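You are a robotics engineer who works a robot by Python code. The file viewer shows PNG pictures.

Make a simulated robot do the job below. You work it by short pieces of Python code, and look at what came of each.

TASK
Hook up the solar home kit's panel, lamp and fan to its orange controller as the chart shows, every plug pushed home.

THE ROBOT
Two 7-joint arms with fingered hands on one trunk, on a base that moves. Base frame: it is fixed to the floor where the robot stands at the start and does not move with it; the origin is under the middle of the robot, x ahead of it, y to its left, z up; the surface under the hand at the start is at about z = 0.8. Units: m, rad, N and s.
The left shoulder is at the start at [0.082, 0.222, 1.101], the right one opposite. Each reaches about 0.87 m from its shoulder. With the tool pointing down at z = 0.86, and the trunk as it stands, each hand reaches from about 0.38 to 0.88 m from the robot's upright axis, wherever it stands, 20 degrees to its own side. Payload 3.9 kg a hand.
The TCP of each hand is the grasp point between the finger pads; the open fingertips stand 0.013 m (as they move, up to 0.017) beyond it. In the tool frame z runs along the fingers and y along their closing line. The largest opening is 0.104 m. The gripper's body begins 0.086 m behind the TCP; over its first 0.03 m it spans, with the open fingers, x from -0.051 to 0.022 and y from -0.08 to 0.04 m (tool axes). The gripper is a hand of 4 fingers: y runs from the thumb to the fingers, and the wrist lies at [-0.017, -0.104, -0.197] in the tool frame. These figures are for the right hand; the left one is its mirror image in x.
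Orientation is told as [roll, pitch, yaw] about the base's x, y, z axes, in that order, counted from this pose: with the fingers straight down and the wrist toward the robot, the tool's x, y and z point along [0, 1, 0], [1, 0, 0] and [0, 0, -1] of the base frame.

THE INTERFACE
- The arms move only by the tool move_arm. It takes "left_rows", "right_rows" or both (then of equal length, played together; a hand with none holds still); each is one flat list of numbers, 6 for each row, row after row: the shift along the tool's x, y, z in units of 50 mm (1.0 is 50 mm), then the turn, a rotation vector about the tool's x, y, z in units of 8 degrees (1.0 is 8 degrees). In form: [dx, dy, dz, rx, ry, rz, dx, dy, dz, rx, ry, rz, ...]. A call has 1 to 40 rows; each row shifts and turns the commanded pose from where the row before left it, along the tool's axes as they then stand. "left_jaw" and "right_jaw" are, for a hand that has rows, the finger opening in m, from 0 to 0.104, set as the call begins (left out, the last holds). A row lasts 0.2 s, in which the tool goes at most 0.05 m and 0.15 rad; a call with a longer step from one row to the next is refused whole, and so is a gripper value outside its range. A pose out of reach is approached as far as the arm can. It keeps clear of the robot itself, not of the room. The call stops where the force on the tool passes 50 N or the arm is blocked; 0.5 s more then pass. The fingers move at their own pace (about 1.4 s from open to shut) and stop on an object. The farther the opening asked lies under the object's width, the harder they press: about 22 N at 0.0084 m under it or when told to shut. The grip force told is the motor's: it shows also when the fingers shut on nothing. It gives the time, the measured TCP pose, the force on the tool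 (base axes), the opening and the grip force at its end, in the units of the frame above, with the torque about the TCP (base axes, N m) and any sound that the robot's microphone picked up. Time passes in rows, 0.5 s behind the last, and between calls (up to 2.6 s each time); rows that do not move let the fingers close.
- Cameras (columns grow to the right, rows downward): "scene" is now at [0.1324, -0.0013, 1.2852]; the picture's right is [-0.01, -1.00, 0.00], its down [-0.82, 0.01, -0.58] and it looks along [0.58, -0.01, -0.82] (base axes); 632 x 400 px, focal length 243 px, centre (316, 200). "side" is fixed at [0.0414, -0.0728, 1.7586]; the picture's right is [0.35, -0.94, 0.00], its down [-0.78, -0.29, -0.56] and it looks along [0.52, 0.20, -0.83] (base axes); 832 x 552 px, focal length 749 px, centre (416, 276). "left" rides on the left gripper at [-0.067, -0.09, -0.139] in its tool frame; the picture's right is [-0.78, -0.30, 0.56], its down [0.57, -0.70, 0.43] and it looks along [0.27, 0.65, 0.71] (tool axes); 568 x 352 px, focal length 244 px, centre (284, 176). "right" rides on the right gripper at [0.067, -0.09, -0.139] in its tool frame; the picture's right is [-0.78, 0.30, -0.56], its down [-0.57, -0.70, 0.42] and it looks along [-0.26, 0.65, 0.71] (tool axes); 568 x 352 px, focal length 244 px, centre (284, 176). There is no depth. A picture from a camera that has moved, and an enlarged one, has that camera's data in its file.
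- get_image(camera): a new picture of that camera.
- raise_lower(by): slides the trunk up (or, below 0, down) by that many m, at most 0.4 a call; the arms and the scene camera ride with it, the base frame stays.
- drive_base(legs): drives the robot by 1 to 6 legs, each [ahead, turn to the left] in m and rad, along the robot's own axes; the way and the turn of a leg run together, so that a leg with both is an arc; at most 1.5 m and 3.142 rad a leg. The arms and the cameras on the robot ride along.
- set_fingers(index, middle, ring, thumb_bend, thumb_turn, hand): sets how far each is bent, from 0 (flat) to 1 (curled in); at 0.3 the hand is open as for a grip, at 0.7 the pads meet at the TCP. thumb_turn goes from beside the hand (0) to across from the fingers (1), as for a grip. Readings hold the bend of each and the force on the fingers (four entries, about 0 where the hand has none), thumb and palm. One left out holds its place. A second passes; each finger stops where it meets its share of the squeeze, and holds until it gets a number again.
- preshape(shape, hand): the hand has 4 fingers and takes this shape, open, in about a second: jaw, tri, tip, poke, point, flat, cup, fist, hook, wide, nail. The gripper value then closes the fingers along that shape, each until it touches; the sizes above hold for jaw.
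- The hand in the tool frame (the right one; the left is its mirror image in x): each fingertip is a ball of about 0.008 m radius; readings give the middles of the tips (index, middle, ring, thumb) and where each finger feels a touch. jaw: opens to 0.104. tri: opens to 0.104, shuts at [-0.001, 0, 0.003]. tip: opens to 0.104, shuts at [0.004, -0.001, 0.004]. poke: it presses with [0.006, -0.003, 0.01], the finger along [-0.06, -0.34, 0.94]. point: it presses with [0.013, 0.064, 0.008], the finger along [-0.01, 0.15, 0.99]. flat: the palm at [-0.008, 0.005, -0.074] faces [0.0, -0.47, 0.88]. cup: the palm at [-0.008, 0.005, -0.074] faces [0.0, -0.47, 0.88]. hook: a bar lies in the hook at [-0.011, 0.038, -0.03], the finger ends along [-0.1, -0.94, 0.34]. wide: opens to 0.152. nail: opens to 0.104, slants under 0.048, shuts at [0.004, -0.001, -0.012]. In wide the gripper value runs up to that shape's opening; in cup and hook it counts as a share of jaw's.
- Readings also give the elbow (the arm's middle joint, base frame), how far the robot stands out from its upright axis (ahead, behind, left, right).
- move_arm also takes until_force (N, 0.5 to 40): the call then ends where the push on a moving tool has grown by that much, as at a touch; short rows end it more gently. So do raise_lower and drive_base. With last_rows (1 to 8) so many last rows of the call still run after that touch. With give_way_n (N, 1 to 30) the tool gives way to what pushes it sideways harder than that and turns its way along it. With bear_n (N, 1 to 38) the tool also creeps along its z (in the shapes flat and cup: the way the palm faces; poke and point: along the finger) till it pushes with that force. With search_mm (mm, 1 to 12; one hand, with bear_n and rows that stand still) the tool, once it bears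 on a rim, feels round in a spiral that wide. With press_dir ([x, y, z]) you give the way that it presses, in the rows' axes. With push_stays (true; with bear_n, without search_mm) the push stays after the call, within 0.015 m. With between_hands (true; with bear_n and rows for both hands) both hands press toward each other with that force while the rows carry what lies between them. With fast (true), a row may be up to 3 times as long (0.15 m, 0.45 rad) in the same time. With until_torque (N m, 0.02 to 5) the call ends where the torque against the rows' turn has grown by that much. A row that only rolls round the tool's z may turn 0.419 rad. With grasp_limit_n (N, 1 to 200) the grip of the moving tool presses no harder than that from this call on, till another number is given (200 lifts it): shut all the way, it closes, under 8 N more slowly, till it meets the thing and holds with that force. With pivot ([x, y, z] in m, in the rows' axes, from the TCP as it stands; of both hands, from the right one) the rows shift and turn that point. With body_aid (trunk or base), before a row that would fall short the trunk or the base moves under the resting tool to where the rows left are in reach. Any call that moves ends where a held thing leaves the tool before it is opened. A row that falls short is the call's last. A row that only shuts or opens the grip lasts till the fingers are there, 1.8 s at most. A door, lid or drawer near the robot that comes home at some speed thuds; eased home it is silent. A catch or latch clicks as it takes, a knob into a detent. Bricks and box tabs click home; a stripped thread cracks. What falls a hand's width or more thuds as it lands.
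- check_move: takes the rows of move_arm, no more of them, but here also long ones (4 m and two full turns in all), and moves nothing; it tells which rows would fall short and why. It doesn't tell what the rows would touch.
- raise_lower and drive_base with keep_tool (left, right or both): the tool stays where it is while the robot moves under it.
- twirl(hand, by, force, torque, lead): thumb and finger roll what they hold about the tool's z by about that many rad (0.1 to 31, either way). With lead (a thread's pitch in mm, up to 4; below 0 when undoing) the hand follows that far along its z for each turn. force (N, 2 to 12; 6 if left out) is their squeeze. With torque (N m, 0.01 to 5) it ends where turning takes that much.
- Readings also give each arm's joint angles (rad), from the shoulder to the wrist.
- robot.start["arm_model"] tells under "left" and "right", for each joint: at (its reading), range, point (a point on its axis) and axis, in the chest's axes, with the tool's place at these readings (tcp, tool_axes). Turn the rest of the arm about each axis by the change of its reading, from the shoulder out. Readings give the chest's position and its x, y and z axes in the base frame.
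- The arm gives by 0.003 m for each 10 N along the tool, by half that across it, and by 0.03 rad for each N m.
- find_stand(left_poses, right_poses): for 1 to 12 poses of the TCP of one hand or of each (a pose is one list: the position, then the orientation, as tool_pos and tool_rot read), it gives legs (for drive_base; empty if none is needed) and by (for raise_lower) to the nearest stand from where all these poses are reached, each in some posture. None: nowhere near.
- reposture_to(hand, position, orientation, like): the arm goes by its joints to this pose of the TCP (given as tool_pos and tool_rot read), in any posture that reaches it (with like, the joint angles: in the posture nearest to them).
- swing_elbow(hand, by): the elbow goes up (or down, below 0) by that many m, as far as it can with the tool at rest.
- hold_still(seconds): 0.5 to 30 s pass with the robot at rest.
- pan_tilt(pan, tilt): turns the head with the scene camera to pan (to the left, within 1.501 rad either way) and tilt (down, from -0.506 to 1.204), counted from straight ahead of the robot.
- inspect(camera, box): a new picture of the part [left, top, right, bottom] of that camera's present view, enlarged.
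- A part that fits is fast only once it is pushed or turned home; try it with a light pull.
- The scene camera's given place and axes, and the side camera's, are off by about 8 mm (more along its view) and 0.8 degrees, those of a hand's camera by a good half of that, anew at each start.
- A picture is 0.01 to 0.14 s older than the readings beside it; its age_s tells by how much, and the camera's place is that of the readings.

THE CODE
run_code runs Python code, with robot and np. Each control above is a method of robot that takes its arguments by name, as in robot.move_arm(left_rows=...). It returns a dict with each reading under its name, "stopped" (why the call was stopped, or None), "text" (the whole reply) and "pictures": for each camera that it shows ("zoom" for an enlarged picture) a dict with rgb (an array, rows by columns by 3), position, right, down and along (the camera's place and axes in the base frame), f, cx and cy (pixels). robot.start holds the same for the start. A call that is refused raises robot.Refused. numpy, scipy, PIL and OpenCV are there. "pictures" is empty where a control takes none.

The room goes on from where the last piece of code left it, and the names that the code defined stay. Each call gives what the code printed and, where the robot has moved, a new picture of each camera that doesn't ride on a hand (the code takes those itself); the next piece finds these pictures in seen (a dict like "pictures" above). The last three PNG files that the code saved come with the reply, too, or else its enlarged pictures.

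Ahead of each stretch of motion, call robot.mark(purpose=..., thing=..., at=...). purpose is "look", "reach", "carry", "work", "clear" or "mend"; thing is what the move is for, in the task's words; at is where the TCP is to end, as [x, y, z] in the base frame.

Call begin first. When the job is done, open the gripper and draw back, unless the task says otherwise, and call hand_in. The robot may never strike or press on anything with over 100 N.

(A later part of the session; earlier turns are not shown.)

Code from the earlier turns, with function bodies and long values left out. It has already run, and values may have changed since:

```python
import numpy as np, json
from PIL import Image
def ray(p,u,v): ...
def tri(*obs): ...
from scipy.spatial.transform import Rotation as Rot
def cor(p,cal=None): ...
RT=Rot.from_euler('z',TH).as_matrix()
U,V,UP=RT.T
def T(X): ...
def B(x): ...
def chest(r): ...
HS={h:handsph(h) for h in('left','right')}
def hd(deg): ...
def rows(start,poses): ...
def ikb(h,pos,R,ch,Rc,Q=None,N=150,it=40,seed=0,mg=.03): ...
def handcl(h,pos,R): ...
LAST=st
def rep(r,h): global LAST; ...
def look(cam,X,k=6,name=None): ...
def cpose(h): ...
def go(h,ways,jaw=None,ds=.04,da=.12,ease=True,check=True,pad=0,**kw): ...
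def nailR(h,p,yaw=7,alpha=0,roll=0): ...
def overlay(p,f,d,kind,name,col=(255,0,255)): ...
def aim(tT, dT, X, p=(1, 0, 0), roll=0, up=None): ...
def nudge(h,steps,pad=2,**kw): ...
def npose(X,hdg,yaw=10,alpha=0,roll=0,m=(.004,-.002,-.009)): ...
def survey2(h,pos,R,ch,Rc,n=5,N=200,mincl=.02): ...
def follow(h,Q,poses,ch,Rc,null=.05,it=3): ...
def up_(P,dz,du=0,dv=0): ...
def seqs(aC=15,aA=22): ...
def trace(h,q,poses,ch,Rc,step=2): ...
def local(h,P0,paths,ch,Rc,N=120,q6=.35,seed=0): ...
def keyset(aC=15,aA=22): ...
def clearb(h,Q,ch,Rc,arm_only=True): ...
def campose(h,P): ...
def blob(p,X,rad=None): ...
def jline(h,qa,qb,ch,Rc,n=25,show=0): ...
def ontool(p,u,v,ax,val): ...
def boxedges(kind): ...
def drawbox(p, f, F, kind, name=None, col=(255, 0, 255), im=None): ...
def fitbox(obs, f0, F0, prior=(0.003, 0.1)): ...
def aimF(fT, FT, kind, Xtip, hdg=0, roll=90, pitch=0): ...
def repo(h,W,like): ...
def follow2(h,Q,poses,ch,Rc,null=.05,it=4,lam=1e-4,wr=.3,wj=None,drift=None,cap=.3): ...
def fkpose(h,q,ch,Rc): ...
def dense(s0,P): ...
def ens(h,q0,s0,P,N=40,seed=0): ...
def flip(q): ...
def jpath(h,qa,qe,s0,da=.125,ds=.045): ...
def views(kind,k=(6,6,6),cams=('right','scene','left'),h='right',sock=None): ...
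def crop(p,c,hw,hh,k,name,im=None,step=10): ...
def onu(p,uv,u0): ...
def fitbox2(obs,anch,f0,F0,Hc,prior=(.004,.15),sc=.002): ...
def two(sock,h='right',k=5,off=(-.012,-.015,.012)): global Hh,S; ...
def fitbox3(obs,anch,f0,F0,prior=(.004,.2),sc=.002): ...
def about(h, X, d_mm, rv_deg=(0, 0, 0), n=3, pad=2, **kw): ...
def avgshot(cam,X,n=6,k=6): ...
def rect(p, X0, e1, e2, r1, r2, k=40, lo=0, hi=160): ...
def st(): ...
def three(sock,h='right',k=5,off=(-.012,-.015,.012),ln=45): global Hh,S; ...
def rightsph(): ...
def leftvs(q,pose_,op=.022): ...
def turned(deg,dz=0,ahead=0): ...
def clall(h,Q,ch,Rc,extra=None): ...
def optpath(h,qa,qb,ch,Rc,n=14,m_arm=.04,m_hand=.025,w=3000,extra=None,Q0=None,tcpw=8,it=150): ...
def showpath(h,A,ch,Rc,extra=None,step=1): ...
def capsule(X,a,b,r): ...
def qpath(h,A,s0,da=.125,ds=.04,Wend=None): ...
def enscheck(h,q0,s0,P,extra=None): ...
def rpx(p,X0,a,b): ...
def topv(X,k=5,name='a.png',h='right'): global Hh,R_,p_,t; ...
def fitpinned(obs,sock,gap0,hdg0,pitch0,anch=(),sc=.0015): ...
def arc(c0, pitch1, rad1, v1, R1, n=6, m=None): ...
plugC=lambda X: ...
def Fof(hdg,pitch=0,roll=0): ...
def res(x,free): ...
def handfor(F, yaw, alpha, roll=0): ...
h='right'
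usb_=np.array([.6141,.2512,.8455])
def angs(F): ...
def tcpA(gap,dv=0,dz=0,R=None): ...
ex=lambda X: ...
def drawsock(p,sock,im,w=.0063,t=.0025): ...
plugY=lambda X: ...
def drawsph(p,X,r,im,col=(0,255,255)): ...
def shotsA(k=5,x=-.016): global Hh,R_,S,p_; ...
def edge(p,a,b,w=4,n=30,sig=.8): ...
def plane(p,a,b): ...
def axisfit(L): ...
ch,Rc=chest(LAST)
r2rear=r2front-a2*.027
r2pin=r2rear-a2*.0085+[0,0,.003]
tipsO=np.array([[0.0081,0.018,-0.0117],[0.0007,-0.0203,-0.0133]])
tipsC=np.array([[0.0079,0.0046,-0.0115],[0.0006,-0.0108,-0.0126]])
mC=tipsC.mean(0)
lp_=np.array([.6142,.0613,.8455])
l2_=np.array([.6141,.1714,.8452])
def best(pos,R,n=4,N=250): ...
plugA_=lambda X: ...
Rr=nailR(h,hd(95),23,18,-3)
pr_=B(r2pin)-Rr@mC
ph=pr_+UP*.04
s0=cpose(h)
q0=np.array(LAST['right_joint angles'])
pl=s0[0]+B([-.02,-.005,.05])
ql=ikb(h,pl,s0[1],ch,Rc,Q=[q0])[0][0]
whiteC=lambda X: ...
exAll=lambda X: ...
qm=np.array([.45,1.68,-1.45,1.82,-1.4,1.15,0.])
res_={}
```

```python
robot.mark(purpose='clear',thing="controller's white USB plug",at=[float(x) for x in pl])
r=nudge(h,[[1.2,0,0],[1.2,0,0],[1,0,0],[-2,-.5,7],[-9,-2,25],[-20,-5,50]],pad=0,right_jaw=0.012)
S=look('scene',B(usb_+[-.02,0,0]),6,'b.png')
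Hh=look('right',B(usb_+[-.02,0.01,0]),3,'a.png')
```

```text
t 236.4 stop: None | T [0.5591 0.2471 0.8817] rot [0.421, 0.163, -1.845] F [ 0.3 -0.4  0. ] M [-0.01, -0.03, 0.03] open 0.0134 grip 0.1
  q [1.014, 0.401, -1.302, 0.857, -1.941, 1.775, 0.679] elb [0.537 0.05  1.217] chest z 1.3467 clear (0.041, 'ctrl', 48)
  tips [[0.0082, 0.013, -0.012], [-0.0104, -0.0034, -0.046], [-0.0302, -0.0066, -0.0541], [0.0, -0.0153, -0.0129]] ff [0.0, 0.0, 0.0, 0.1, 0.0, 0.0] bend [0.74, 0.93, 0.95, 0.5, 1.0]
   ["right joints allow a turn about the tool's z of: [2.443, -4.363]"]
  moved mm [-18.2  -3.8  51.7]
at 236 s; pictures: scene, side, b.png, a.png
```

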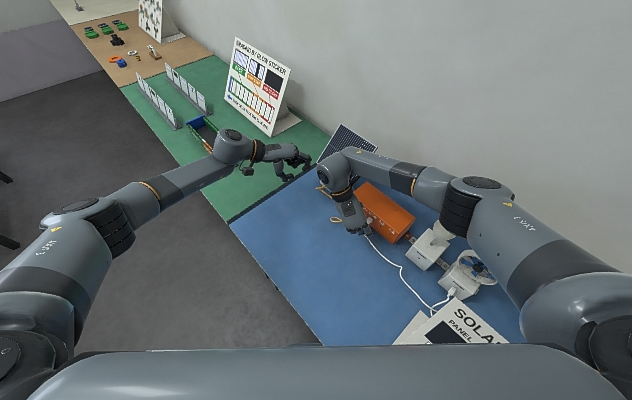

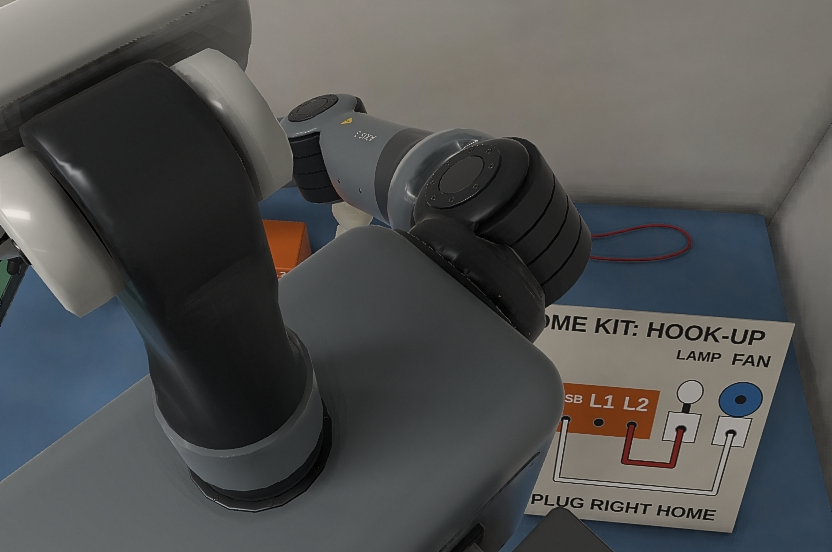

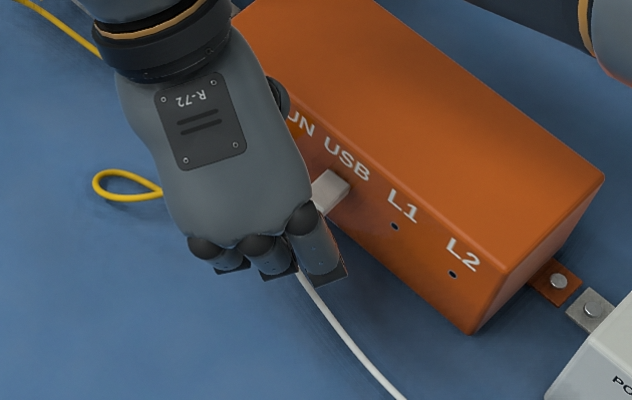

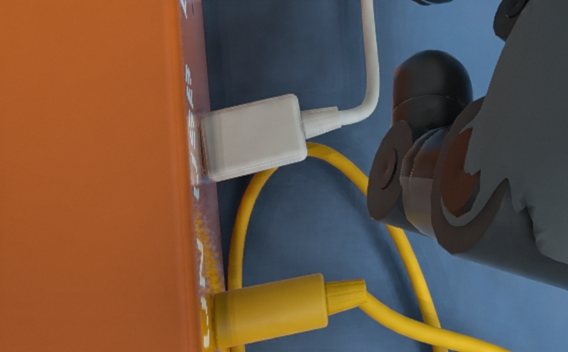

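```python
Hh=avgshot('right',B(usb_+[-.008,0.0,0]),4,6);Hh['rgb']=Hh['rgb'].astype(np.uint8);crop(Hh,(284,176),190,120,3,'a.png',step=20)
Lf=avgshot('left',B(usb_+[-.012,0.015,0]),4,6);Lf['rgb']=Lf['rgb'].astype(np.uint8);crop(Lf,(284,176),190,120,3,'b.png',step=20)
print(T(np.array(Hh['position']))-usb_,Hh['f'])
```

```text
a.png origin 94 56 k 3
b.png origin 94 56 k 3
[-0.0176  0.0463  0.2035] 1458.6
at 236 s; pictures: a.png, b.png
```

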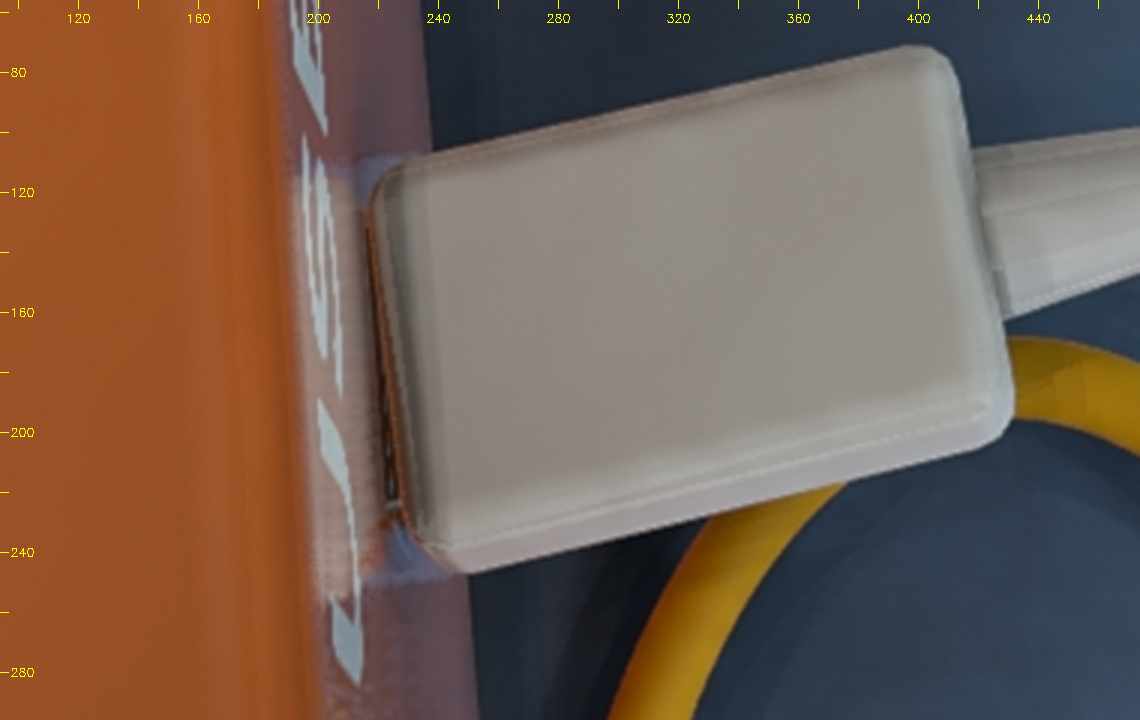

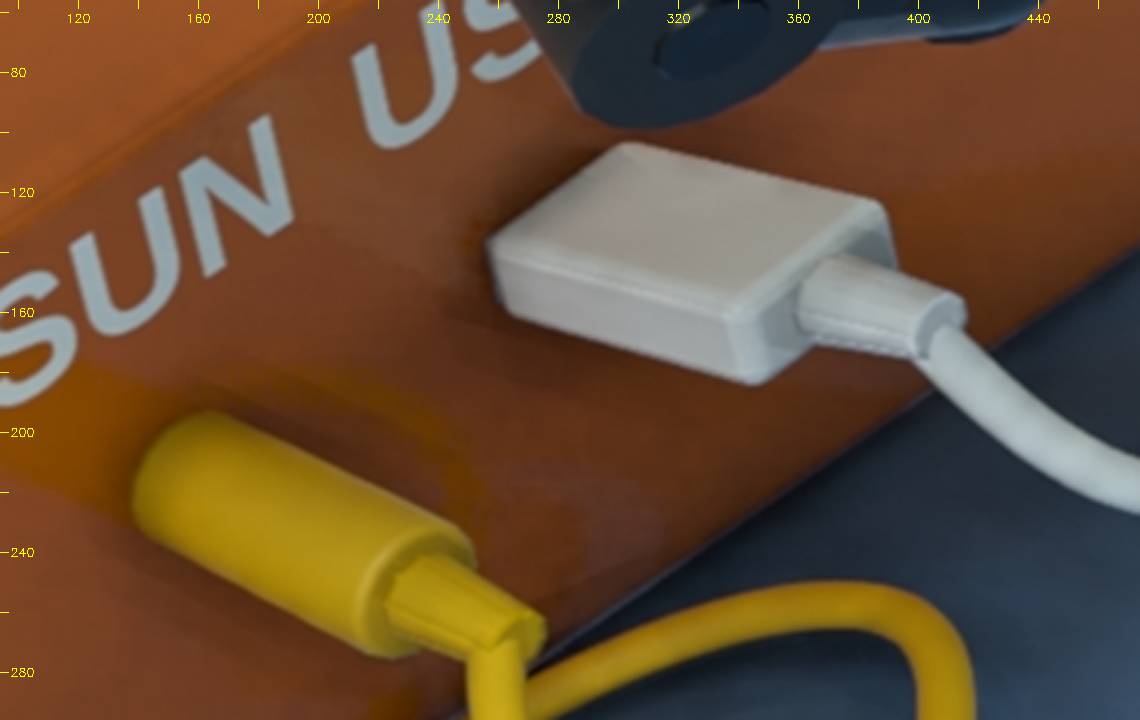

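```python
ch,Rc=chest(LAST);s0=cpose(h);q0=np.array(LAST['right_joint angles'])
A=res_['neg'][0].copy();A[0]=q0
P=qpath(h,A,s0,da=.12,ds=.042)
H=enscheck(h,q0,s0,P,exAll)
d_,ks=clall(h,H.reshape(-1,7),ch,Rc,exAll);print('min all',d_.min(),ks[d_.min((0,1)).argmin()],'end off',(T(P[-1][0]-ph)*1e3).round(1))
assert d_.min()>.025
print(robot.check_move(right_rows=rows(s0,P))['text'][:600])
robot.mark(purpose='reach',thing="lamp's red plug",at=[float(x) for x in pr_])
r=robot.move_arm(right_rows=rows(s0,P)+[0.]*6,right_jaw=0.02);rep(r,h)
p_,R_=cpose(h);print('off',(T(p_-ph)*1e3).round(1),np.degrees(Rot.from_matrix(R_@Rr.T).magnitude()))
H0=look('right',B(r2rear+[.012,0,0]),3,'a.png')
p1=robot.get_image(camera='right')['pictures']['right'];p1['cam']='right'
Image.fromarray(np.asarray(p1['rgb'])).resize((1136,704)).save('b.png')
S=look('scene',B(r2rear),6,'c.png')
```

```text
rows 25 end [ 0.02  1.69 -1.48  1.43 -1.12 -0.39 -2.27] sd [0.38 0.19 0.63 0.01 0.47 0.24 0.24] arm clearance min/10%/median 0.030 0.053 0.053 chart max step 0.31
min all 0.02983935905159303 chart end off [-1.6 -1.5 -1.9]
every row is in reach
right fingertips at the last pose, as now bent (base frame): [[0.806, -0.038, 0.847], [0.792, -0.066, 0.874], [0.787, -0.087, 0.876], [0.778, -0.046, 0.847]]
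t 241.9 stop: None | T [ 0.7504 -0.2583  0.8328] rot [0.312, 0.073, -0.016] F [ 0.6 -0.5  0.6] M [-0.02, 0.01, -0.02] open 0.02 grip 0.0
  q [0.0, 1.679, -1.452, 1.412, -1.126, -0.391, -2.288] elb [ 0.547 -0.312  1.353] chest z 1.3493 clear (0.036, 'table', 49)
  tips [[0.0087, 0.0172, -0.0115], [-0.0104, -0.0034, -0.046], [-0.0302, -0.0066, -0.0541], [0.0004, -0.0188, -0.0134]] ff [0.1, 0.0, 0.1, 0.1, 0.0, 0.0] bend [0.72, 0.93, 0.95, 0.5, 1.0]
   ["right joints allow a turn about the tool's z of: [0.698, -1.745]"]
off [-2.5 -0.6 -3.5] 0.033128758157782816
at 242 s; pictures: scene, side, a.png, b.png, c.png
```

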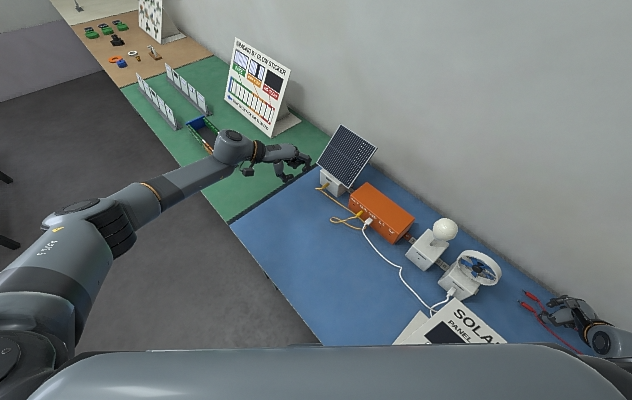

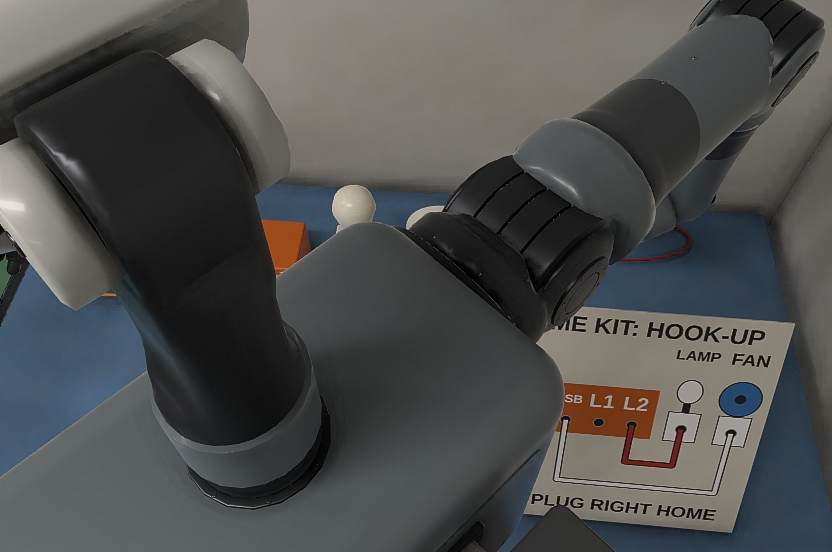

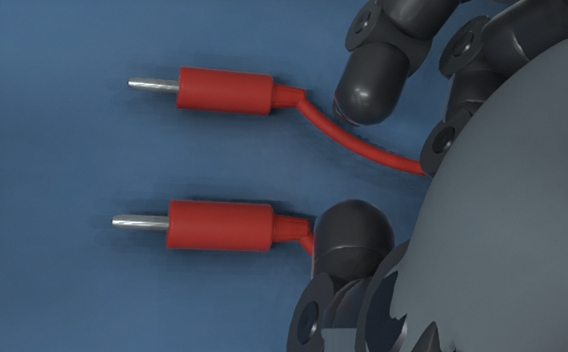

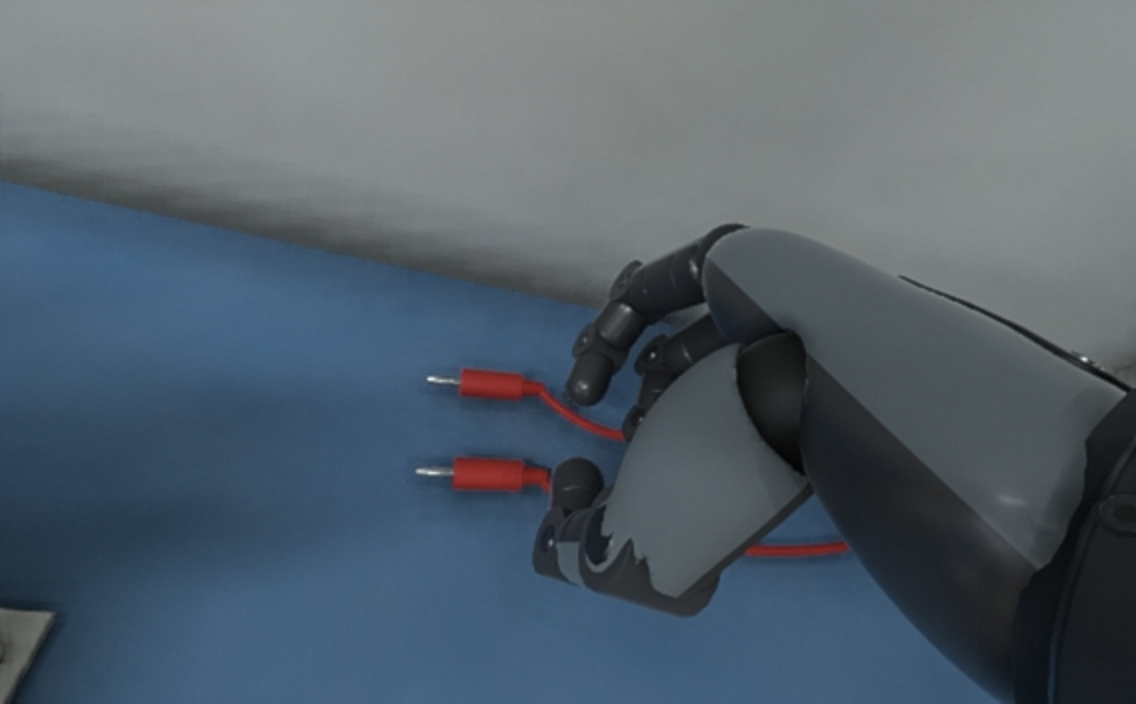

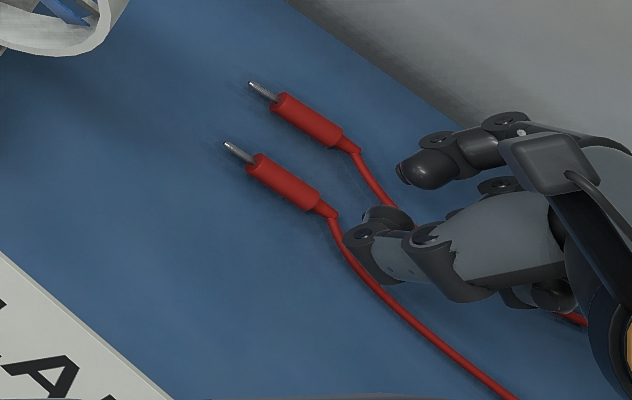

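```python
def onz(p,uv,z):
    o_,d=ray(cor(p),*uv);o_=o_@RT;d=d@RT;return o_+d*(z-o_[2])/d[2]
pts={'r2 tip':((112,221),(224,143)),'r2 front':((169,224),(253,164)),'r2 rear':((272,227),(314,202)),'r2 sleeve':((308,229),(334,213)),'r1 tip':((128,84),(250,82)),'r1 front':((178,88),(278,102)),'r1 rear':((272,95),(337,139)),'r1 sleeve':((305,99),(357,151))}
for k,(a_,b_) in pts.items():
    X,e=tri((cor(H0),*a_),(cor(S),*b_));print(k,T(X),e,'hand on z',onz(H0,a_,.806).round(4),'scene on z',onz(S,b_,.806).round(4))
c1=[onz(H0,uv,z) for uv,z in[((315,116),.805),((340,135),.804),((380,157),.802),((420,167),.802)]];print(np.round(c1,4))
c2=[onz(S,uv,z) for uv,z in[((334,225),.805),((346,254),.804),((370,282),.802),((420,325),.802)]];print(np.round(c2,4))
```

```text
r2 tip [ 0.7419 -0.2051  0.8086] [0.0005, 0.0005] hand on z [ 0.7431 -0.2046  0.806 ] scene on z [ 0.7433 -0.2063  0.806 ]
r2 front [ 0.7433 -0.2189  0.8075] [0.0007, 0.0007] hand on z [ 0.7443 -0.2184  0.806 ] scene on z [ 0.7438 -0.2199  0.806 ]
r2 rear [ 0.7455 -0.2446  0.8097] [0.0007, 0.0007] hand on z [ 0.7472 -0.2446  0.806 ] scene on z [ 0.7478 -0.2468  0.806 ]
r2 sleeve [ 0.7463 -0.2533  0.8106] [0.0, 0.0] hand on z [ 0.748  -0.2543  0.806 ] scene on z [ 0.7497 -0.2552  0.806 ]
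r1 tip [ 0.779  -0.2012  0.8109] [0.0001, 0.0001] hand on z [ 0.7816 -0.2009  0.806 ] scene on z [ 0.783  -0.2029  0.806 ]
r1 front [ 0.7802 -0.2145  0.8105] [0.0004, 0.0004] hand on z [ 0.783  -0.2143  0.806 ] scene on z [ 0.7833 -0.2163  0.806 ]
r1 rear [ 0.7822 -0.2403  0.812 ] [0.0005, 0.0005] hand on z [ 0.786  -0.2409  0.806 ] scene on z [ 0.7866 -0.243   0.806 ]
r1 sleeve [ 0.7838 -0.2496  0.8112] [0.0001, 0.0001] hand on z [ 0.7866 -0.2507  0.806 ] scene on z [ 0.7879 -0.2517  0.806 ]
[[ 0.7822 -0.2543  0.805 ]
 [ 0.7779 -0.2624  0.804 ]
 [ 0.774  -0.2754  0.802 ]
 [ 0.7729 -0.2879  0.802 ]]
[[ 0.7449 -0.2577  0.805 ]
 [ 0.7364 -0.2668  0.804 ]
 [ 0.7335 -0.2799  0.802 ]
 [ 0.7315 -0.3023  0.802 ]]
at 242 s; pictures: none, as the robot has not moved
```

```python
a2=np.array([np.cos(np.radians(95.9)),np.sin(np.radians(95.9)),0]);r2rear=np.array([.7472,-.2448,.806]);r2pin=r2rear-a2*.0078
Rr=nailR(h,hd(95.9),23,18,-5.5)
def tcpR(z,dl=0): return B([r2pin[0]+dl,r2pin[1],z])-Rr@mC
print(handcl(h,tcpR(.809),Rr))
r=go(h,[(tcpR(.824,-.001),Rr)],jaw=.016,ds=.008,ease=False,check=False)
r=go(h,[(tcpR(.806),Rr)],ds=.004,ease=False,check=False,until_force=2.5);print(r.get('right_touch'))
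p_,R_=cpose(h);t=np.array(LAST['right_fingertips'])[[0,3]];print('tips',[T(p_+R_@x) for x in t],'mid closed',T(p_+R_@mC))
H1=look('right',B(r2rear+[.004,0,0]),4,'a.png');S=look('scene',B(r2rear),6,'b.png')
```

```text
[('table', 0.0), ('back', 0.055), ('ring', 0.084)]
t 243.0 stop: None | T [ 0.7506 -0.2547  0.8119] rot [0.325, 0.034, 0.002] F [-0.3 -0.4  0. ] M [-0.03, 0.04, 0.01] open 0.0147 grip 0.0
  q [-0.005, 1.595, -1.459, 1.349, -1.098, -0.454, -2.34] elb [ 0.548 -0.313  1.33 ] chest z 1.3493 clear (0.015, 'table', 50)
  tips [[0.009, 0.0148, -0.0116], [-0.0104, -0.0034, -0.046], [-0.0302, -0.0066, -0.0541], [0.0021, -0.0153, -0.0128]] ff [0.1, 0.0, 0.1, 0.0, 0.0, 0.1] bend [0.73, 0.93, 0.95, 0.5, 1.0]
   ["right joints allow a turn about the tool's z of: [0.873, -1.571]"]
  cpose [ 0.7493 -0.2547  0.8128] off mm [-0.3 -1.2  1.7] deg [-0.2   0.15  0.01]
t 244.6 stop: stopped in row 5 (right hand): the force on the tool changed by as much as was asked; the commanded pose now lies on the row's line, as far along as the tool got | T [ 0.7516 -0.2544  0.7963] rot [0.325, 0.034, 0.002] F [-0.7  0.2  1.4] M [0.0, 0.01, 0.0] open 0.016 grip 0.0
  q [-0.002, 1.539, -1.456, 1.283, -1.117, -0.445, -2.325] elb [ 0.544 -0.309  1.313] chest z 1.3493 clear (-0.001, 'table', 50)
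  tips [[0.009, 0.0148, -0.0116], [-0.0112, -0.0024, -0.0448], [-0.0302, -0.0066, -0.0541], [0.0003, -0.0163, -0.0132]] ff [0.0, 0.1, 0.0, 0.0, 0.2, 0.0] bend [0.73, 0.93, 0.95, 0.5, 1.0]
   ["right joints allow a turn about the tool's z of: [1.222, -1.396]", "stopped in row 5 (right hand): the force on the tool changed by as much as was asked; the commanded pose now lies on the row's line, as far along as the tool got"]
  cpose [ 0.7507 -0.2529  0.797 ] off mm [0.2 0.5 3.8] deg [-0.12  0.07  0.01]
None
tips [array([ 0.7668, -0.2525,  0.8103]), array([ 0.7345, -0.2524,  0.8101])] mid closed [ 0.7483 -0.252   0.8098]
at 245 s; pictures: scene, side, a.png, b.png
```

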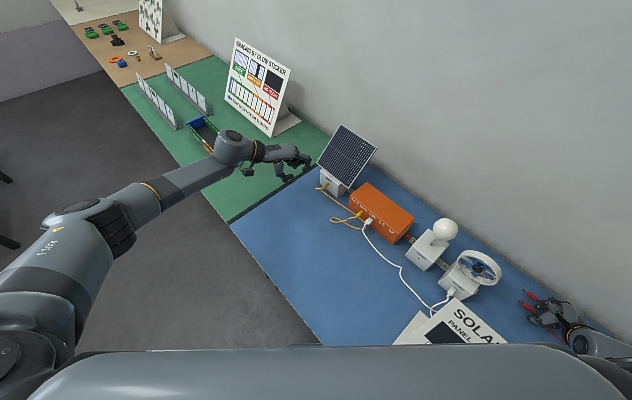

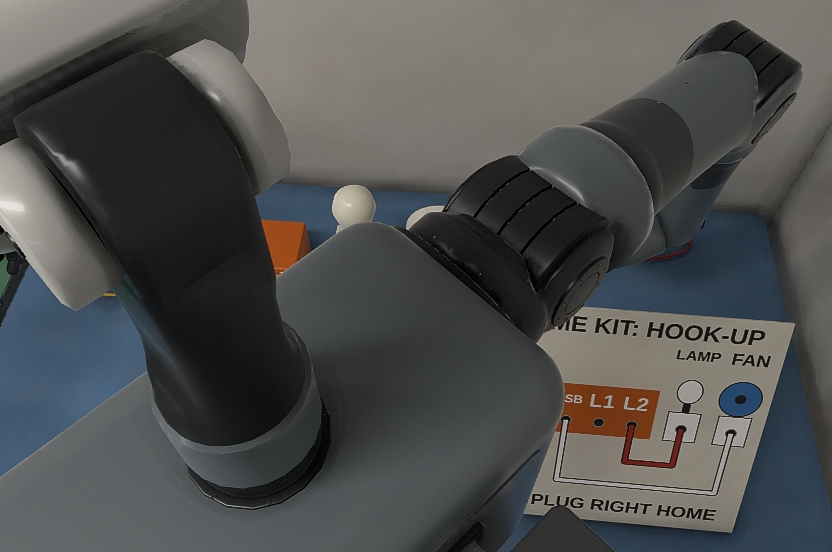

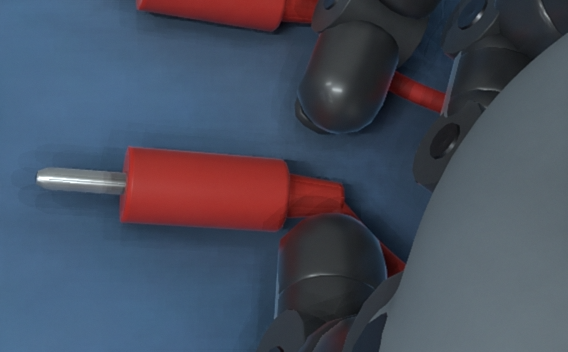

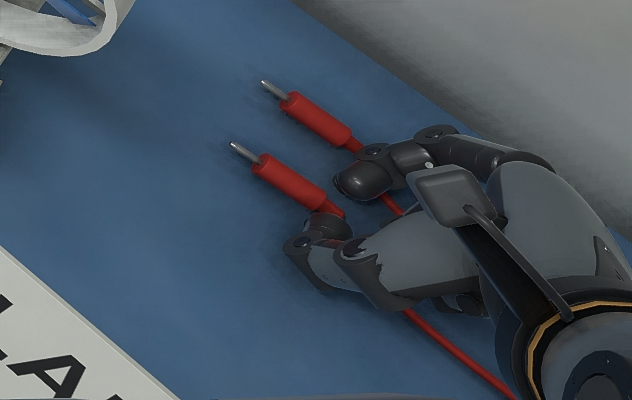

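```python
r=robot.move_arm(right_rows=[0.]*6*4,right_jaw=0.0,grasp_limit_n=5,bear_n=2);rep(r,h);print(r.get('right_touch'))
p_,R_=cpose(h);t=np.array(LAST['right_fingertips'])[[0,3]];print('tips',[T(p_+R_@x) for x in t])
H2=look('right',B(r2rear+[.004,0,0]),4,'a.png');S=look('scene',B(r2rear),6,'b.png')
```

```text
t 246.8 stop: None | T [ 0.7513 -0.2541  0.7962] rot [0.325, 0.034, 0.002] F [ 0.5 -1.2  2. ] M [0.0, 0.02, 0.01] open 0.0007 grip 2.7
  q [-0.002, 1.539, -1.456, 1.283, -1.115, -0.445, -2.328] elb [ 0.544 -0.309  1.313] chest z 1.3493 clear (-0.0, 'table', 50)
  tips [[0.0078, 0.0068, -0.011], [-0.0109, -0.0032, -0.0515], [-0.03, -0.0072, -0.0607], [-0.0008, -0.0105, -0.0131]] ff [3.1, 0.0, 0.0, 0.0, 2.6, 0.0] bend [0.75, 0.97, 0.99, 0.51, 1.0]
   ["right joints allow a turn about the tool's z of: [1.222, -1.396]"]
[[0.0054, 0.0002, -0.0095], None, None, [0.0008, -0.0055, -0.0077]]
tips [array([ 0.7587, -0.2509,  0.8095]), array([ 0.7397, -0.2546,  0.8094])]
at 247 s; pictures: scene, side, a.png, b.png
```

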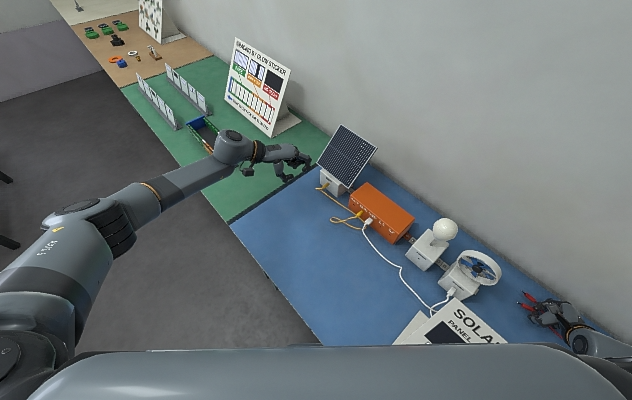

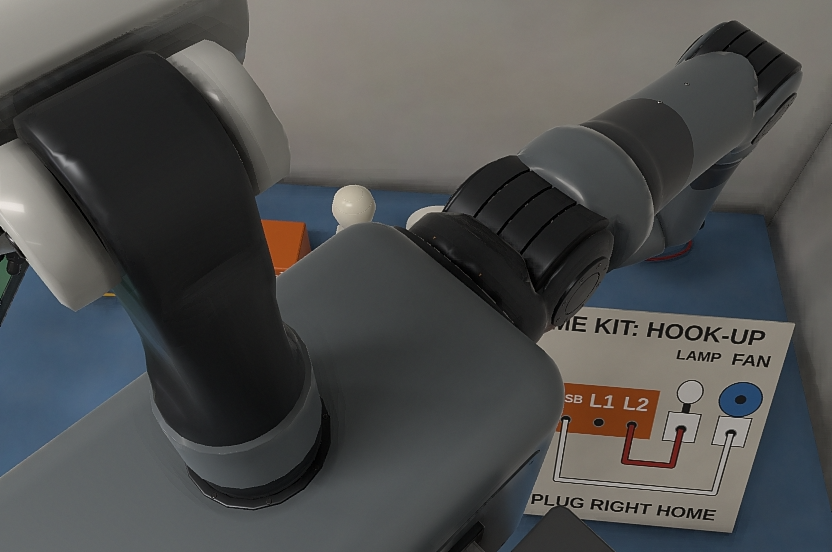

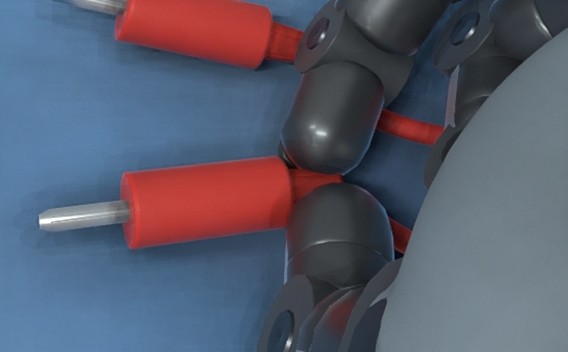

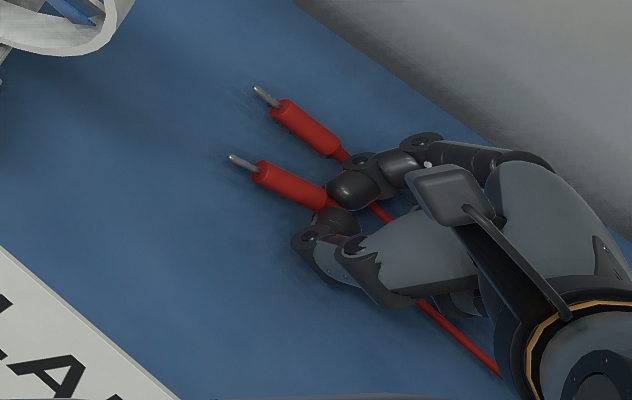

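```python
robot.mark(purpose='carry',thing="lamp's red plug",at=[float(x) for x in B(lp_+[-.06,0,-.012])])
r=nudge(h,[[0,0,0],[0,0,0],[0,0,2],[0,0,7],[-1,0,15],[-3,0,25],[-6,1,36]],pad=1,right_jaw=0.0,grasp_limit_n=7);print(r.get('right_touch'))
p_,R_=cpose(h)
H3=look('right',p_+R_@(mC+[.018,-.012,.008]),4,'a.png');S=look('scene',p_+R_@(mC+[.018,-.012,.008]),6,'b.png')
```

```text
t 248.7 stop: None | T [ 0.745  -0.2526  0.8336] rot [0.325, 0.034, 0.002] F [-0.1  0.1  0.4] M [0.03, 0.05, 0.01] open 0.0 grip 3.6
  q [-0.017, 1.672, -1.456, 1.442, -1.066, -0.468, -2.367] elb [ 0.546 -0.313  1.349] chest z 1.3493 clear (0.036, 'table', 50)
  tips [[0.0076, 0.0053, -0.0111], [-0.0116, -0.0032, -0.0522], [-0.0292, -0.0067, -0.0608], [-0.0008, -0.0105, -0.0131]] ff [2.7, 0.1, 0.1, 0.1, 1.7, 0.1] bend [0.76, 0.98, 0.99, 0.5, 1.0]
   ["right joints allow a turn about the tool's z of: [0.873, -1.92]"]
  moved mm [-6.4  0.1 35.3]
[[0.0035, 0.0013, -0.01], None, None, [0.0041, -0.0067, -0.0093]]
at 249 s; pictures: scene, side, a.png, b.png
```

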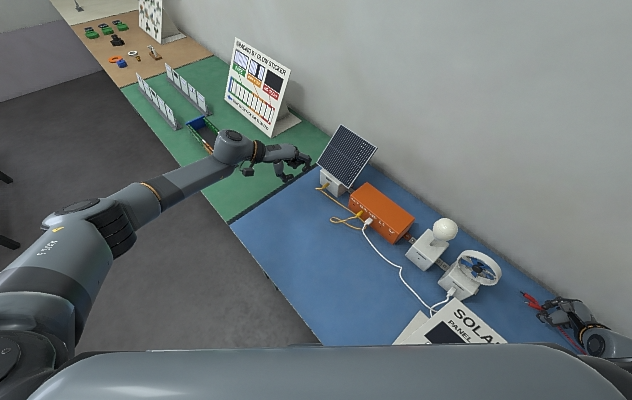

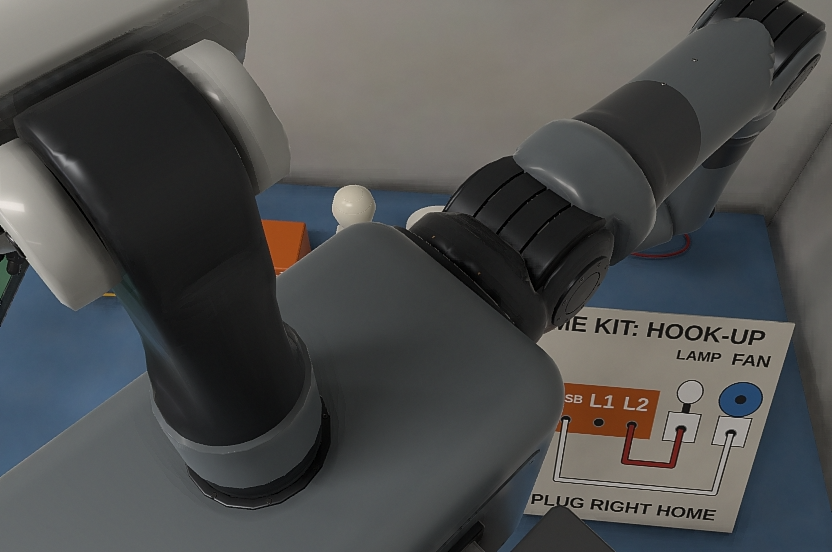

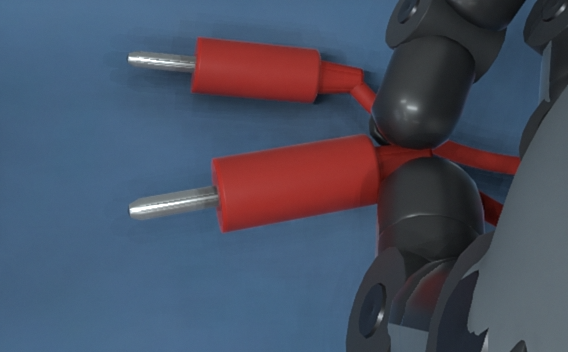

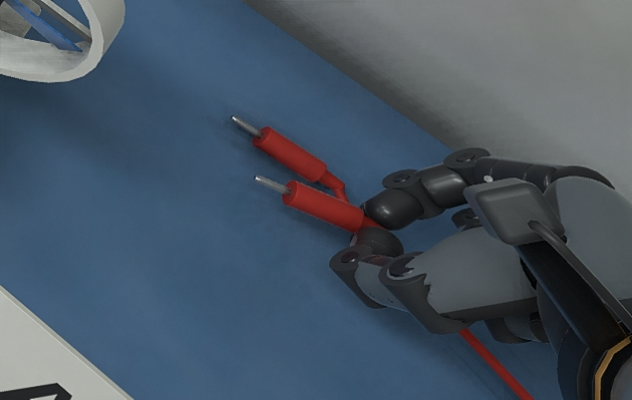

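```python
def inhand(a_t,a_f,a_r,b_t,b_f,b_r,Ha,Sb):
    Xs=[tri((cor(Ha),*a),(cor(Sb),*b)) for a,b in((a_t,b_t),(a_f,b_f),(a_r,b_r))];print([ (T(x[0]),x[1]) for x in Xs]);return [x[0] for x in Xs]
Xs=inhand((130,210),(218,194),(373,169),(256,179),(288,192),(358,219),H3,S)
d=(Xs[0]-Xs[2]);d/=np.linalg.norm(d);dt=T(d);print('hdg %.1f pitch %.1f'%(np.degrees(np.arctan2(dt[1],dt[0])),np.degrees(np.arcsin(dt[2]))),'tool',R_.T@d,R_.T@(Xs[0]-p_))
r=robot.move_arm(right_rows=[0.]*6*3,right_jaw=0.0,grasp_limit_n=11);rep(r,h);print(r.get('right_touch'))
p_,R_=cpose(h)
H4=look('right',p_+R_@(mC+[.018,-.012,.008]),4,'a.png');S4=look('scene',p_+R_@(mC+[.018,-.012,.008]),6,'b.png')
```

```text
[(array([ 0.7269, -0.2074,  0.8413]), [0.0005, 0.0005]), (array([ 0.732 , -0.2199,  0.8409]), [0.0002, 0.0002]), (array([ 0.7366, -0.2425,  0.8497]), [0.0, 0.0])]
hdg 105.5 pitch -12.9 tool [ 0.7122 -0.5008  0.492 ] [ 0.0392 -0.0296  0.0045]
t 249.5 stop: None | T [ 0.7453 -0.2525  0.8334] rot [0.325, 0.034, 0.002] F [ 0.1  0.4 -0.6] M [0.0, -0.04, -0.01] open 0.0 grip 4.8
  q [-0.017, 1.672, -1.456, 1.44, -1.068, -0.468, -2.365] elb [ 0.546 -0.313  1.349] chest z 1.3493 clear (0.036, 'table', 50)
  tips [[0.0075, 0.0044, -0.0122], [-0.0114, -0.0033, -0.0548], [-0.0297, -0.0047, -0.0622], [-0.0008, -0.0105, -0.0131]] ff [3.5, 0.1, 0.0, 0.0, 2.7, 0.0] bend [0.76, 0.99, 1.0, 0.51, 1.0]
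   ["right joints allow a turn about the tool's z of: [0.873, -1.92]"]
[[0.0035, 0.0008, -0.0102], None, None, [0.0035, -0.0063, -0.0092]]
at 250 s; pictures: scene, side, a.png, b.png
```

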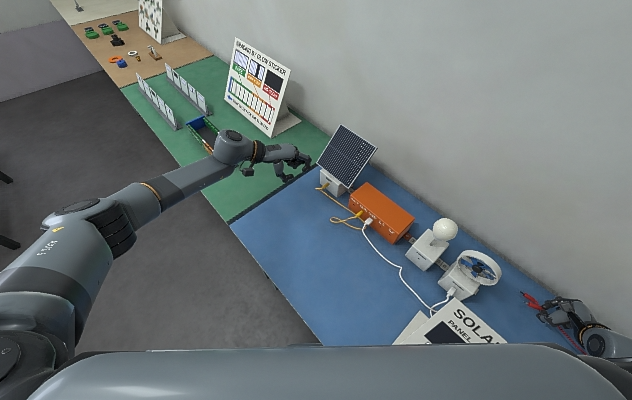

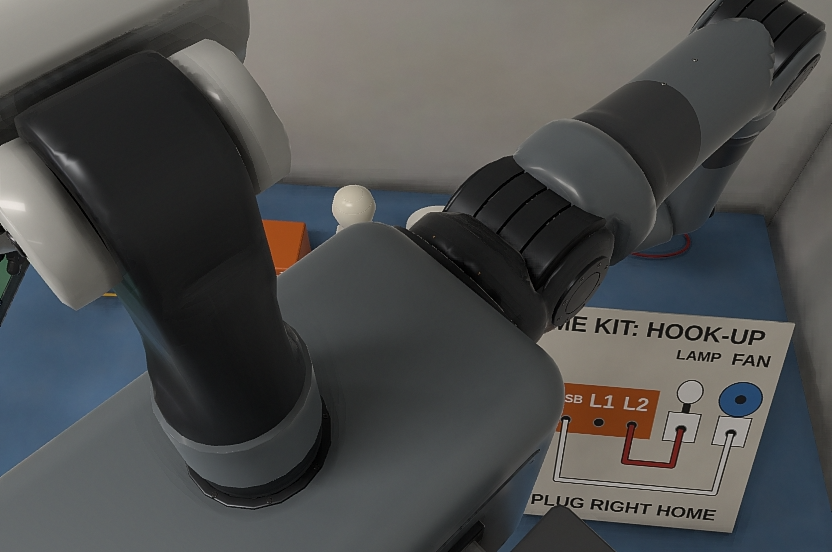

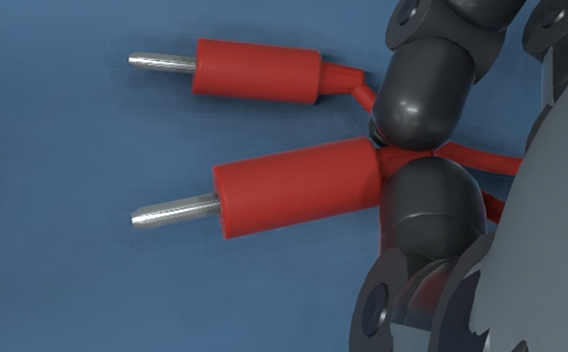

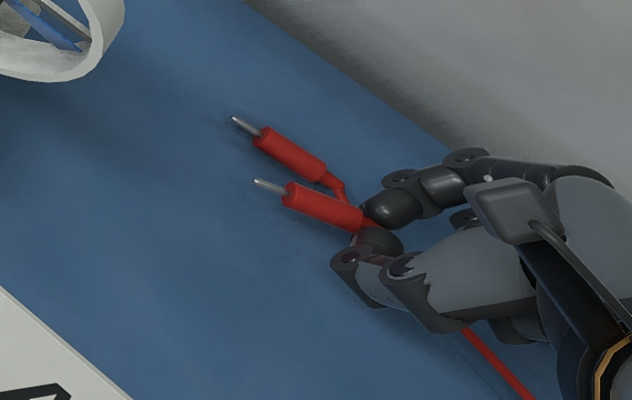

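```python
def redness(p):
    q=dict(p);a=np.asarray(p['rgb'],float);g=a[...,0]-.5*(a[...,1]+a[...,2]);q['rgb']=np.repeat(g[...,None],3,2);return q
def axis2(L,ref):
    N_=[]
    for p,a_,b_ in L:
        a2,b2,e=edge(redness(p),a_,b_,4);N_.append(plane(p,a2,b2));print(a2.round(1),b2.round(1),round(e,2))
    N_=np.array(N_);a=np.linalg.svd(N_)[2][-1];a*=np.sign(a@ref);print('hdg %.1f pitch %.1f'%tuple(np.degrees([np.arctan2(a[1],a[0]),np.arcsin(a[2])])),(N_@a).round(4));return a
ax=axis2([(H4,(228,163),(355,140)),(H4,(240,235),(360,211)),(S4,(302,185),(352,205)),(S4,(292,208),(338,227))],np.array([0,1,0]))
X,e=tri((cor(H4),133,219),(cor(S4),254,182));print(T(X),e)
dT=R_.T@B(ax);tT=R_.T@(X-p_);print('dir',dT,'tip',tT,'pinch rel axis',(lambda w:(w@dT,w-dT*(w@dT)))(np.array(LAST['right_fingertips'])[[0,3]].mean(0)-tT))
overlay(H4,X-B(ax)*.0135,B(ax),'r','a.png');overlay(S4,X-B(ax)*.0135,B(ax),'r','b.png')
```

```text
[228. 163.] [354.7 138.2] 0.06
[240.3 236.4] [359.8 210.2] 0.04
[301.6 186.1] [352.2 204.4] 1.03
[291.7 208.7] [337.9 227.2] 0.03
hdg 106.6 pitch -14.0 [ 0.0068 -0.0044 -0.0184  0.016 ]
[ 0.7264 -0.208   0.8393] [0.0006, 0.0006]
dir [ 0.692  -0.5138  0.507 ] tip [ 0.0377 -0.0299  0.0061] pinch rel axis (np.float64(-0.04703920560182979), array([-0.0018,  0.0027,  0.0051]))
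at 250 s; pictures: a.png, b.png
```

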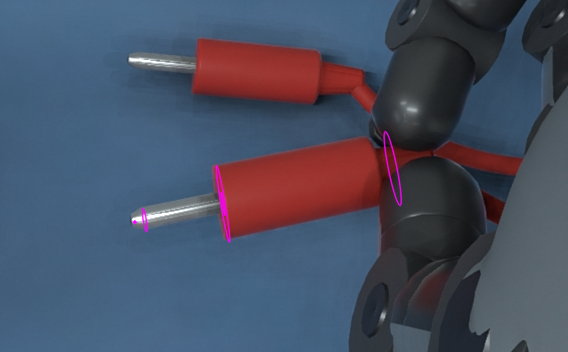

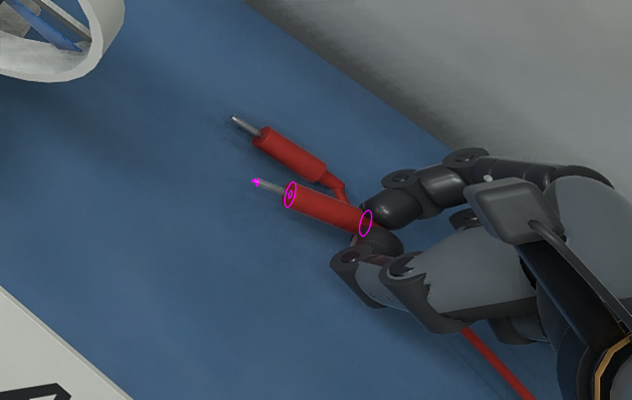

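```python
sl=np.array([.0018,-.0019,-.0092]);o_,dr=ray(cor(H4),133,219);o_=R_.T@(o_-p_);dr=R_.T@dr
tT=o_+dr*((tT-o_)@dr+.002);dT=(tT-sl)/np.linalg.norm(tT-sl);print(tT,dT,np.linalg.norm(tT-sl),T(R_@dT))
ch,Rc=chest(LAST)
for ro in(0,-8,-15,-22,-30):
    pos,R=aim(tT,dT,lp_+[.0155,0,0],roll=ro);C_,r_=HS[h];X=(C_@R.T+pos)@RT
    print(ro,handcl(h,pos,R),{k:round(float((d-r_).min()),3) for k,d in exAll(X).items()},'cam',((T(pos+R@np.array([.067,-.09,-.139]))-lp_)*1e3).round(0));best(pos,R,2)
```

```text
[ 0.0378 -0.0289  0.0079] [ 0.7482 -0.5606  0.3549] 0.048116361800646074 [-0.3156  0.9456 -0.079 ]
0 [('lamp', 0.005), ('bulb', 0.007), ('stem', 0.032)] {'plugC': 0.071, 'cable': 0.072, 'plugA': 0.126, 'white': 0.005} cam [ 19.  31. 159.]
    [ 1.11  0.96 -1.91  1.48 -1.58  1.2   0.78] clear 0.037 bulb margin 0.65
    [ 0.76  0.99 -1.4   1.49 -1.87  1.46  0.74] clear 0.033 bulb margin 0.55
    [ 1.29  0.92 -2.14  1.86  1.53 -1.07 -1.96] clear 0.066 bulb margin 0.42
    [ 0.83  1.03 -1.59  1.86  1.26 -1.42 -2.02] clear 0.065 bulb margin 0.59
-8 [('lamp', 0.007), ('bulb', 0.022), ('ctrl', 0.027)] {'plugC': 0.076, 'cable': 0.077, 'plugA': 0.111, 'white': 0.004} cam [ 19.  53. 153.]
    [ 1.24  0.8  -2.12  1.35 -1.38  1.23  0.75] clear 0.053 bulb margin 0.45
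    [ 0.94  0.89 -1.65  1.36 -1.71  1.48  0.76] clear 0.043 bulb margin 0.53
    [ 1.26  0.83 -2.09  1.75  1.64 -1.22 -2.01] clear 0.079 bulb margin 0.47
    [ 0.8   0.93 -1.53  1.75  1.3  -1.59 -2.05] clear 0.079 bulb margin 0.42
-15 [('lamp', 0.008), ('ctrl', 0.023), ('bulb', 0.037)] {'plugC': 0.08, 'cable': 0.081, 'plugA': 0.099, 'white': 0.003} cam [ 19.  71. 145.]
    [ 1.26  0.69 -2.2   1.23 -1.27  1.32  0.71] clear 0.064 bulb margin 0.37
    [ 0.97  0.8  -1.7   1.23 -1.67  1.57  0.74] clear 0.047 bulb margin 0.43
    [ 1.37  0.65 -2.25  1.61  1.87 -1.22 -2.08] clear 0.085 ctrl margin 0.32
    [ 0.82  0.84 -1.54  1.63  1.36 -1.69 -2.06] clear 0.085 ctrl margin 0.31
-22 [('lamp', 0.008), ('ctrl', 0.019), ('table', 0.038)] {'plugC': 0.082, 'cable': 0.085, 'plugA': 0.084, 'white': 0.001} cam [ 19.  89. 135.]
    [ 1.22  0.6  -2.21  1.1  -1.23  1.45  0.68] clear 0.064 ctrl margin 0.36
    [ 0.97  0.7  -1.73  1.1  -1.64  1.68  0.7 ] clear 0.050 bulb margin 0.33
    [ 1.21  0.65 -2.06  1.49  1.79 -1.47 -2.09] clear 0.068 ctrl margin 0.50
    [ 0.87  0.75 -1.6   1.5   1.44 -1.77 -2.07] clear 0.068 ctrl margin 0.24
-30 [('lamp', 0.008), ('ctrl', 0.017), ('table', 0.035)] {'plugC': 0.085, 'cable': 0.088, 'plugA': 0.063, 'white': -0.001} cam [ 19. 107. 122.]
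    [ 1.18  0.48 -2.24  0.92 -1.19  1.59  0.62] clear 0.044 ctrl margin 0.33
    [ 0.96  0.57 -1.75  0.92 -1.63  1.8   0.65] clear 0.042 ctrl margin 0.21
    [ 1.13  0.56 -2.    1.33  1.8  -1.65 -2.13] clear 0.047 ctrl margin 0.36
    [ 0.84  0.63 -1.56  1.34  1.44 -1.91 -2.11] clear 0.047 ctrl margin 0.09
at 250 s; pictures: none, as the robot has not moved
```

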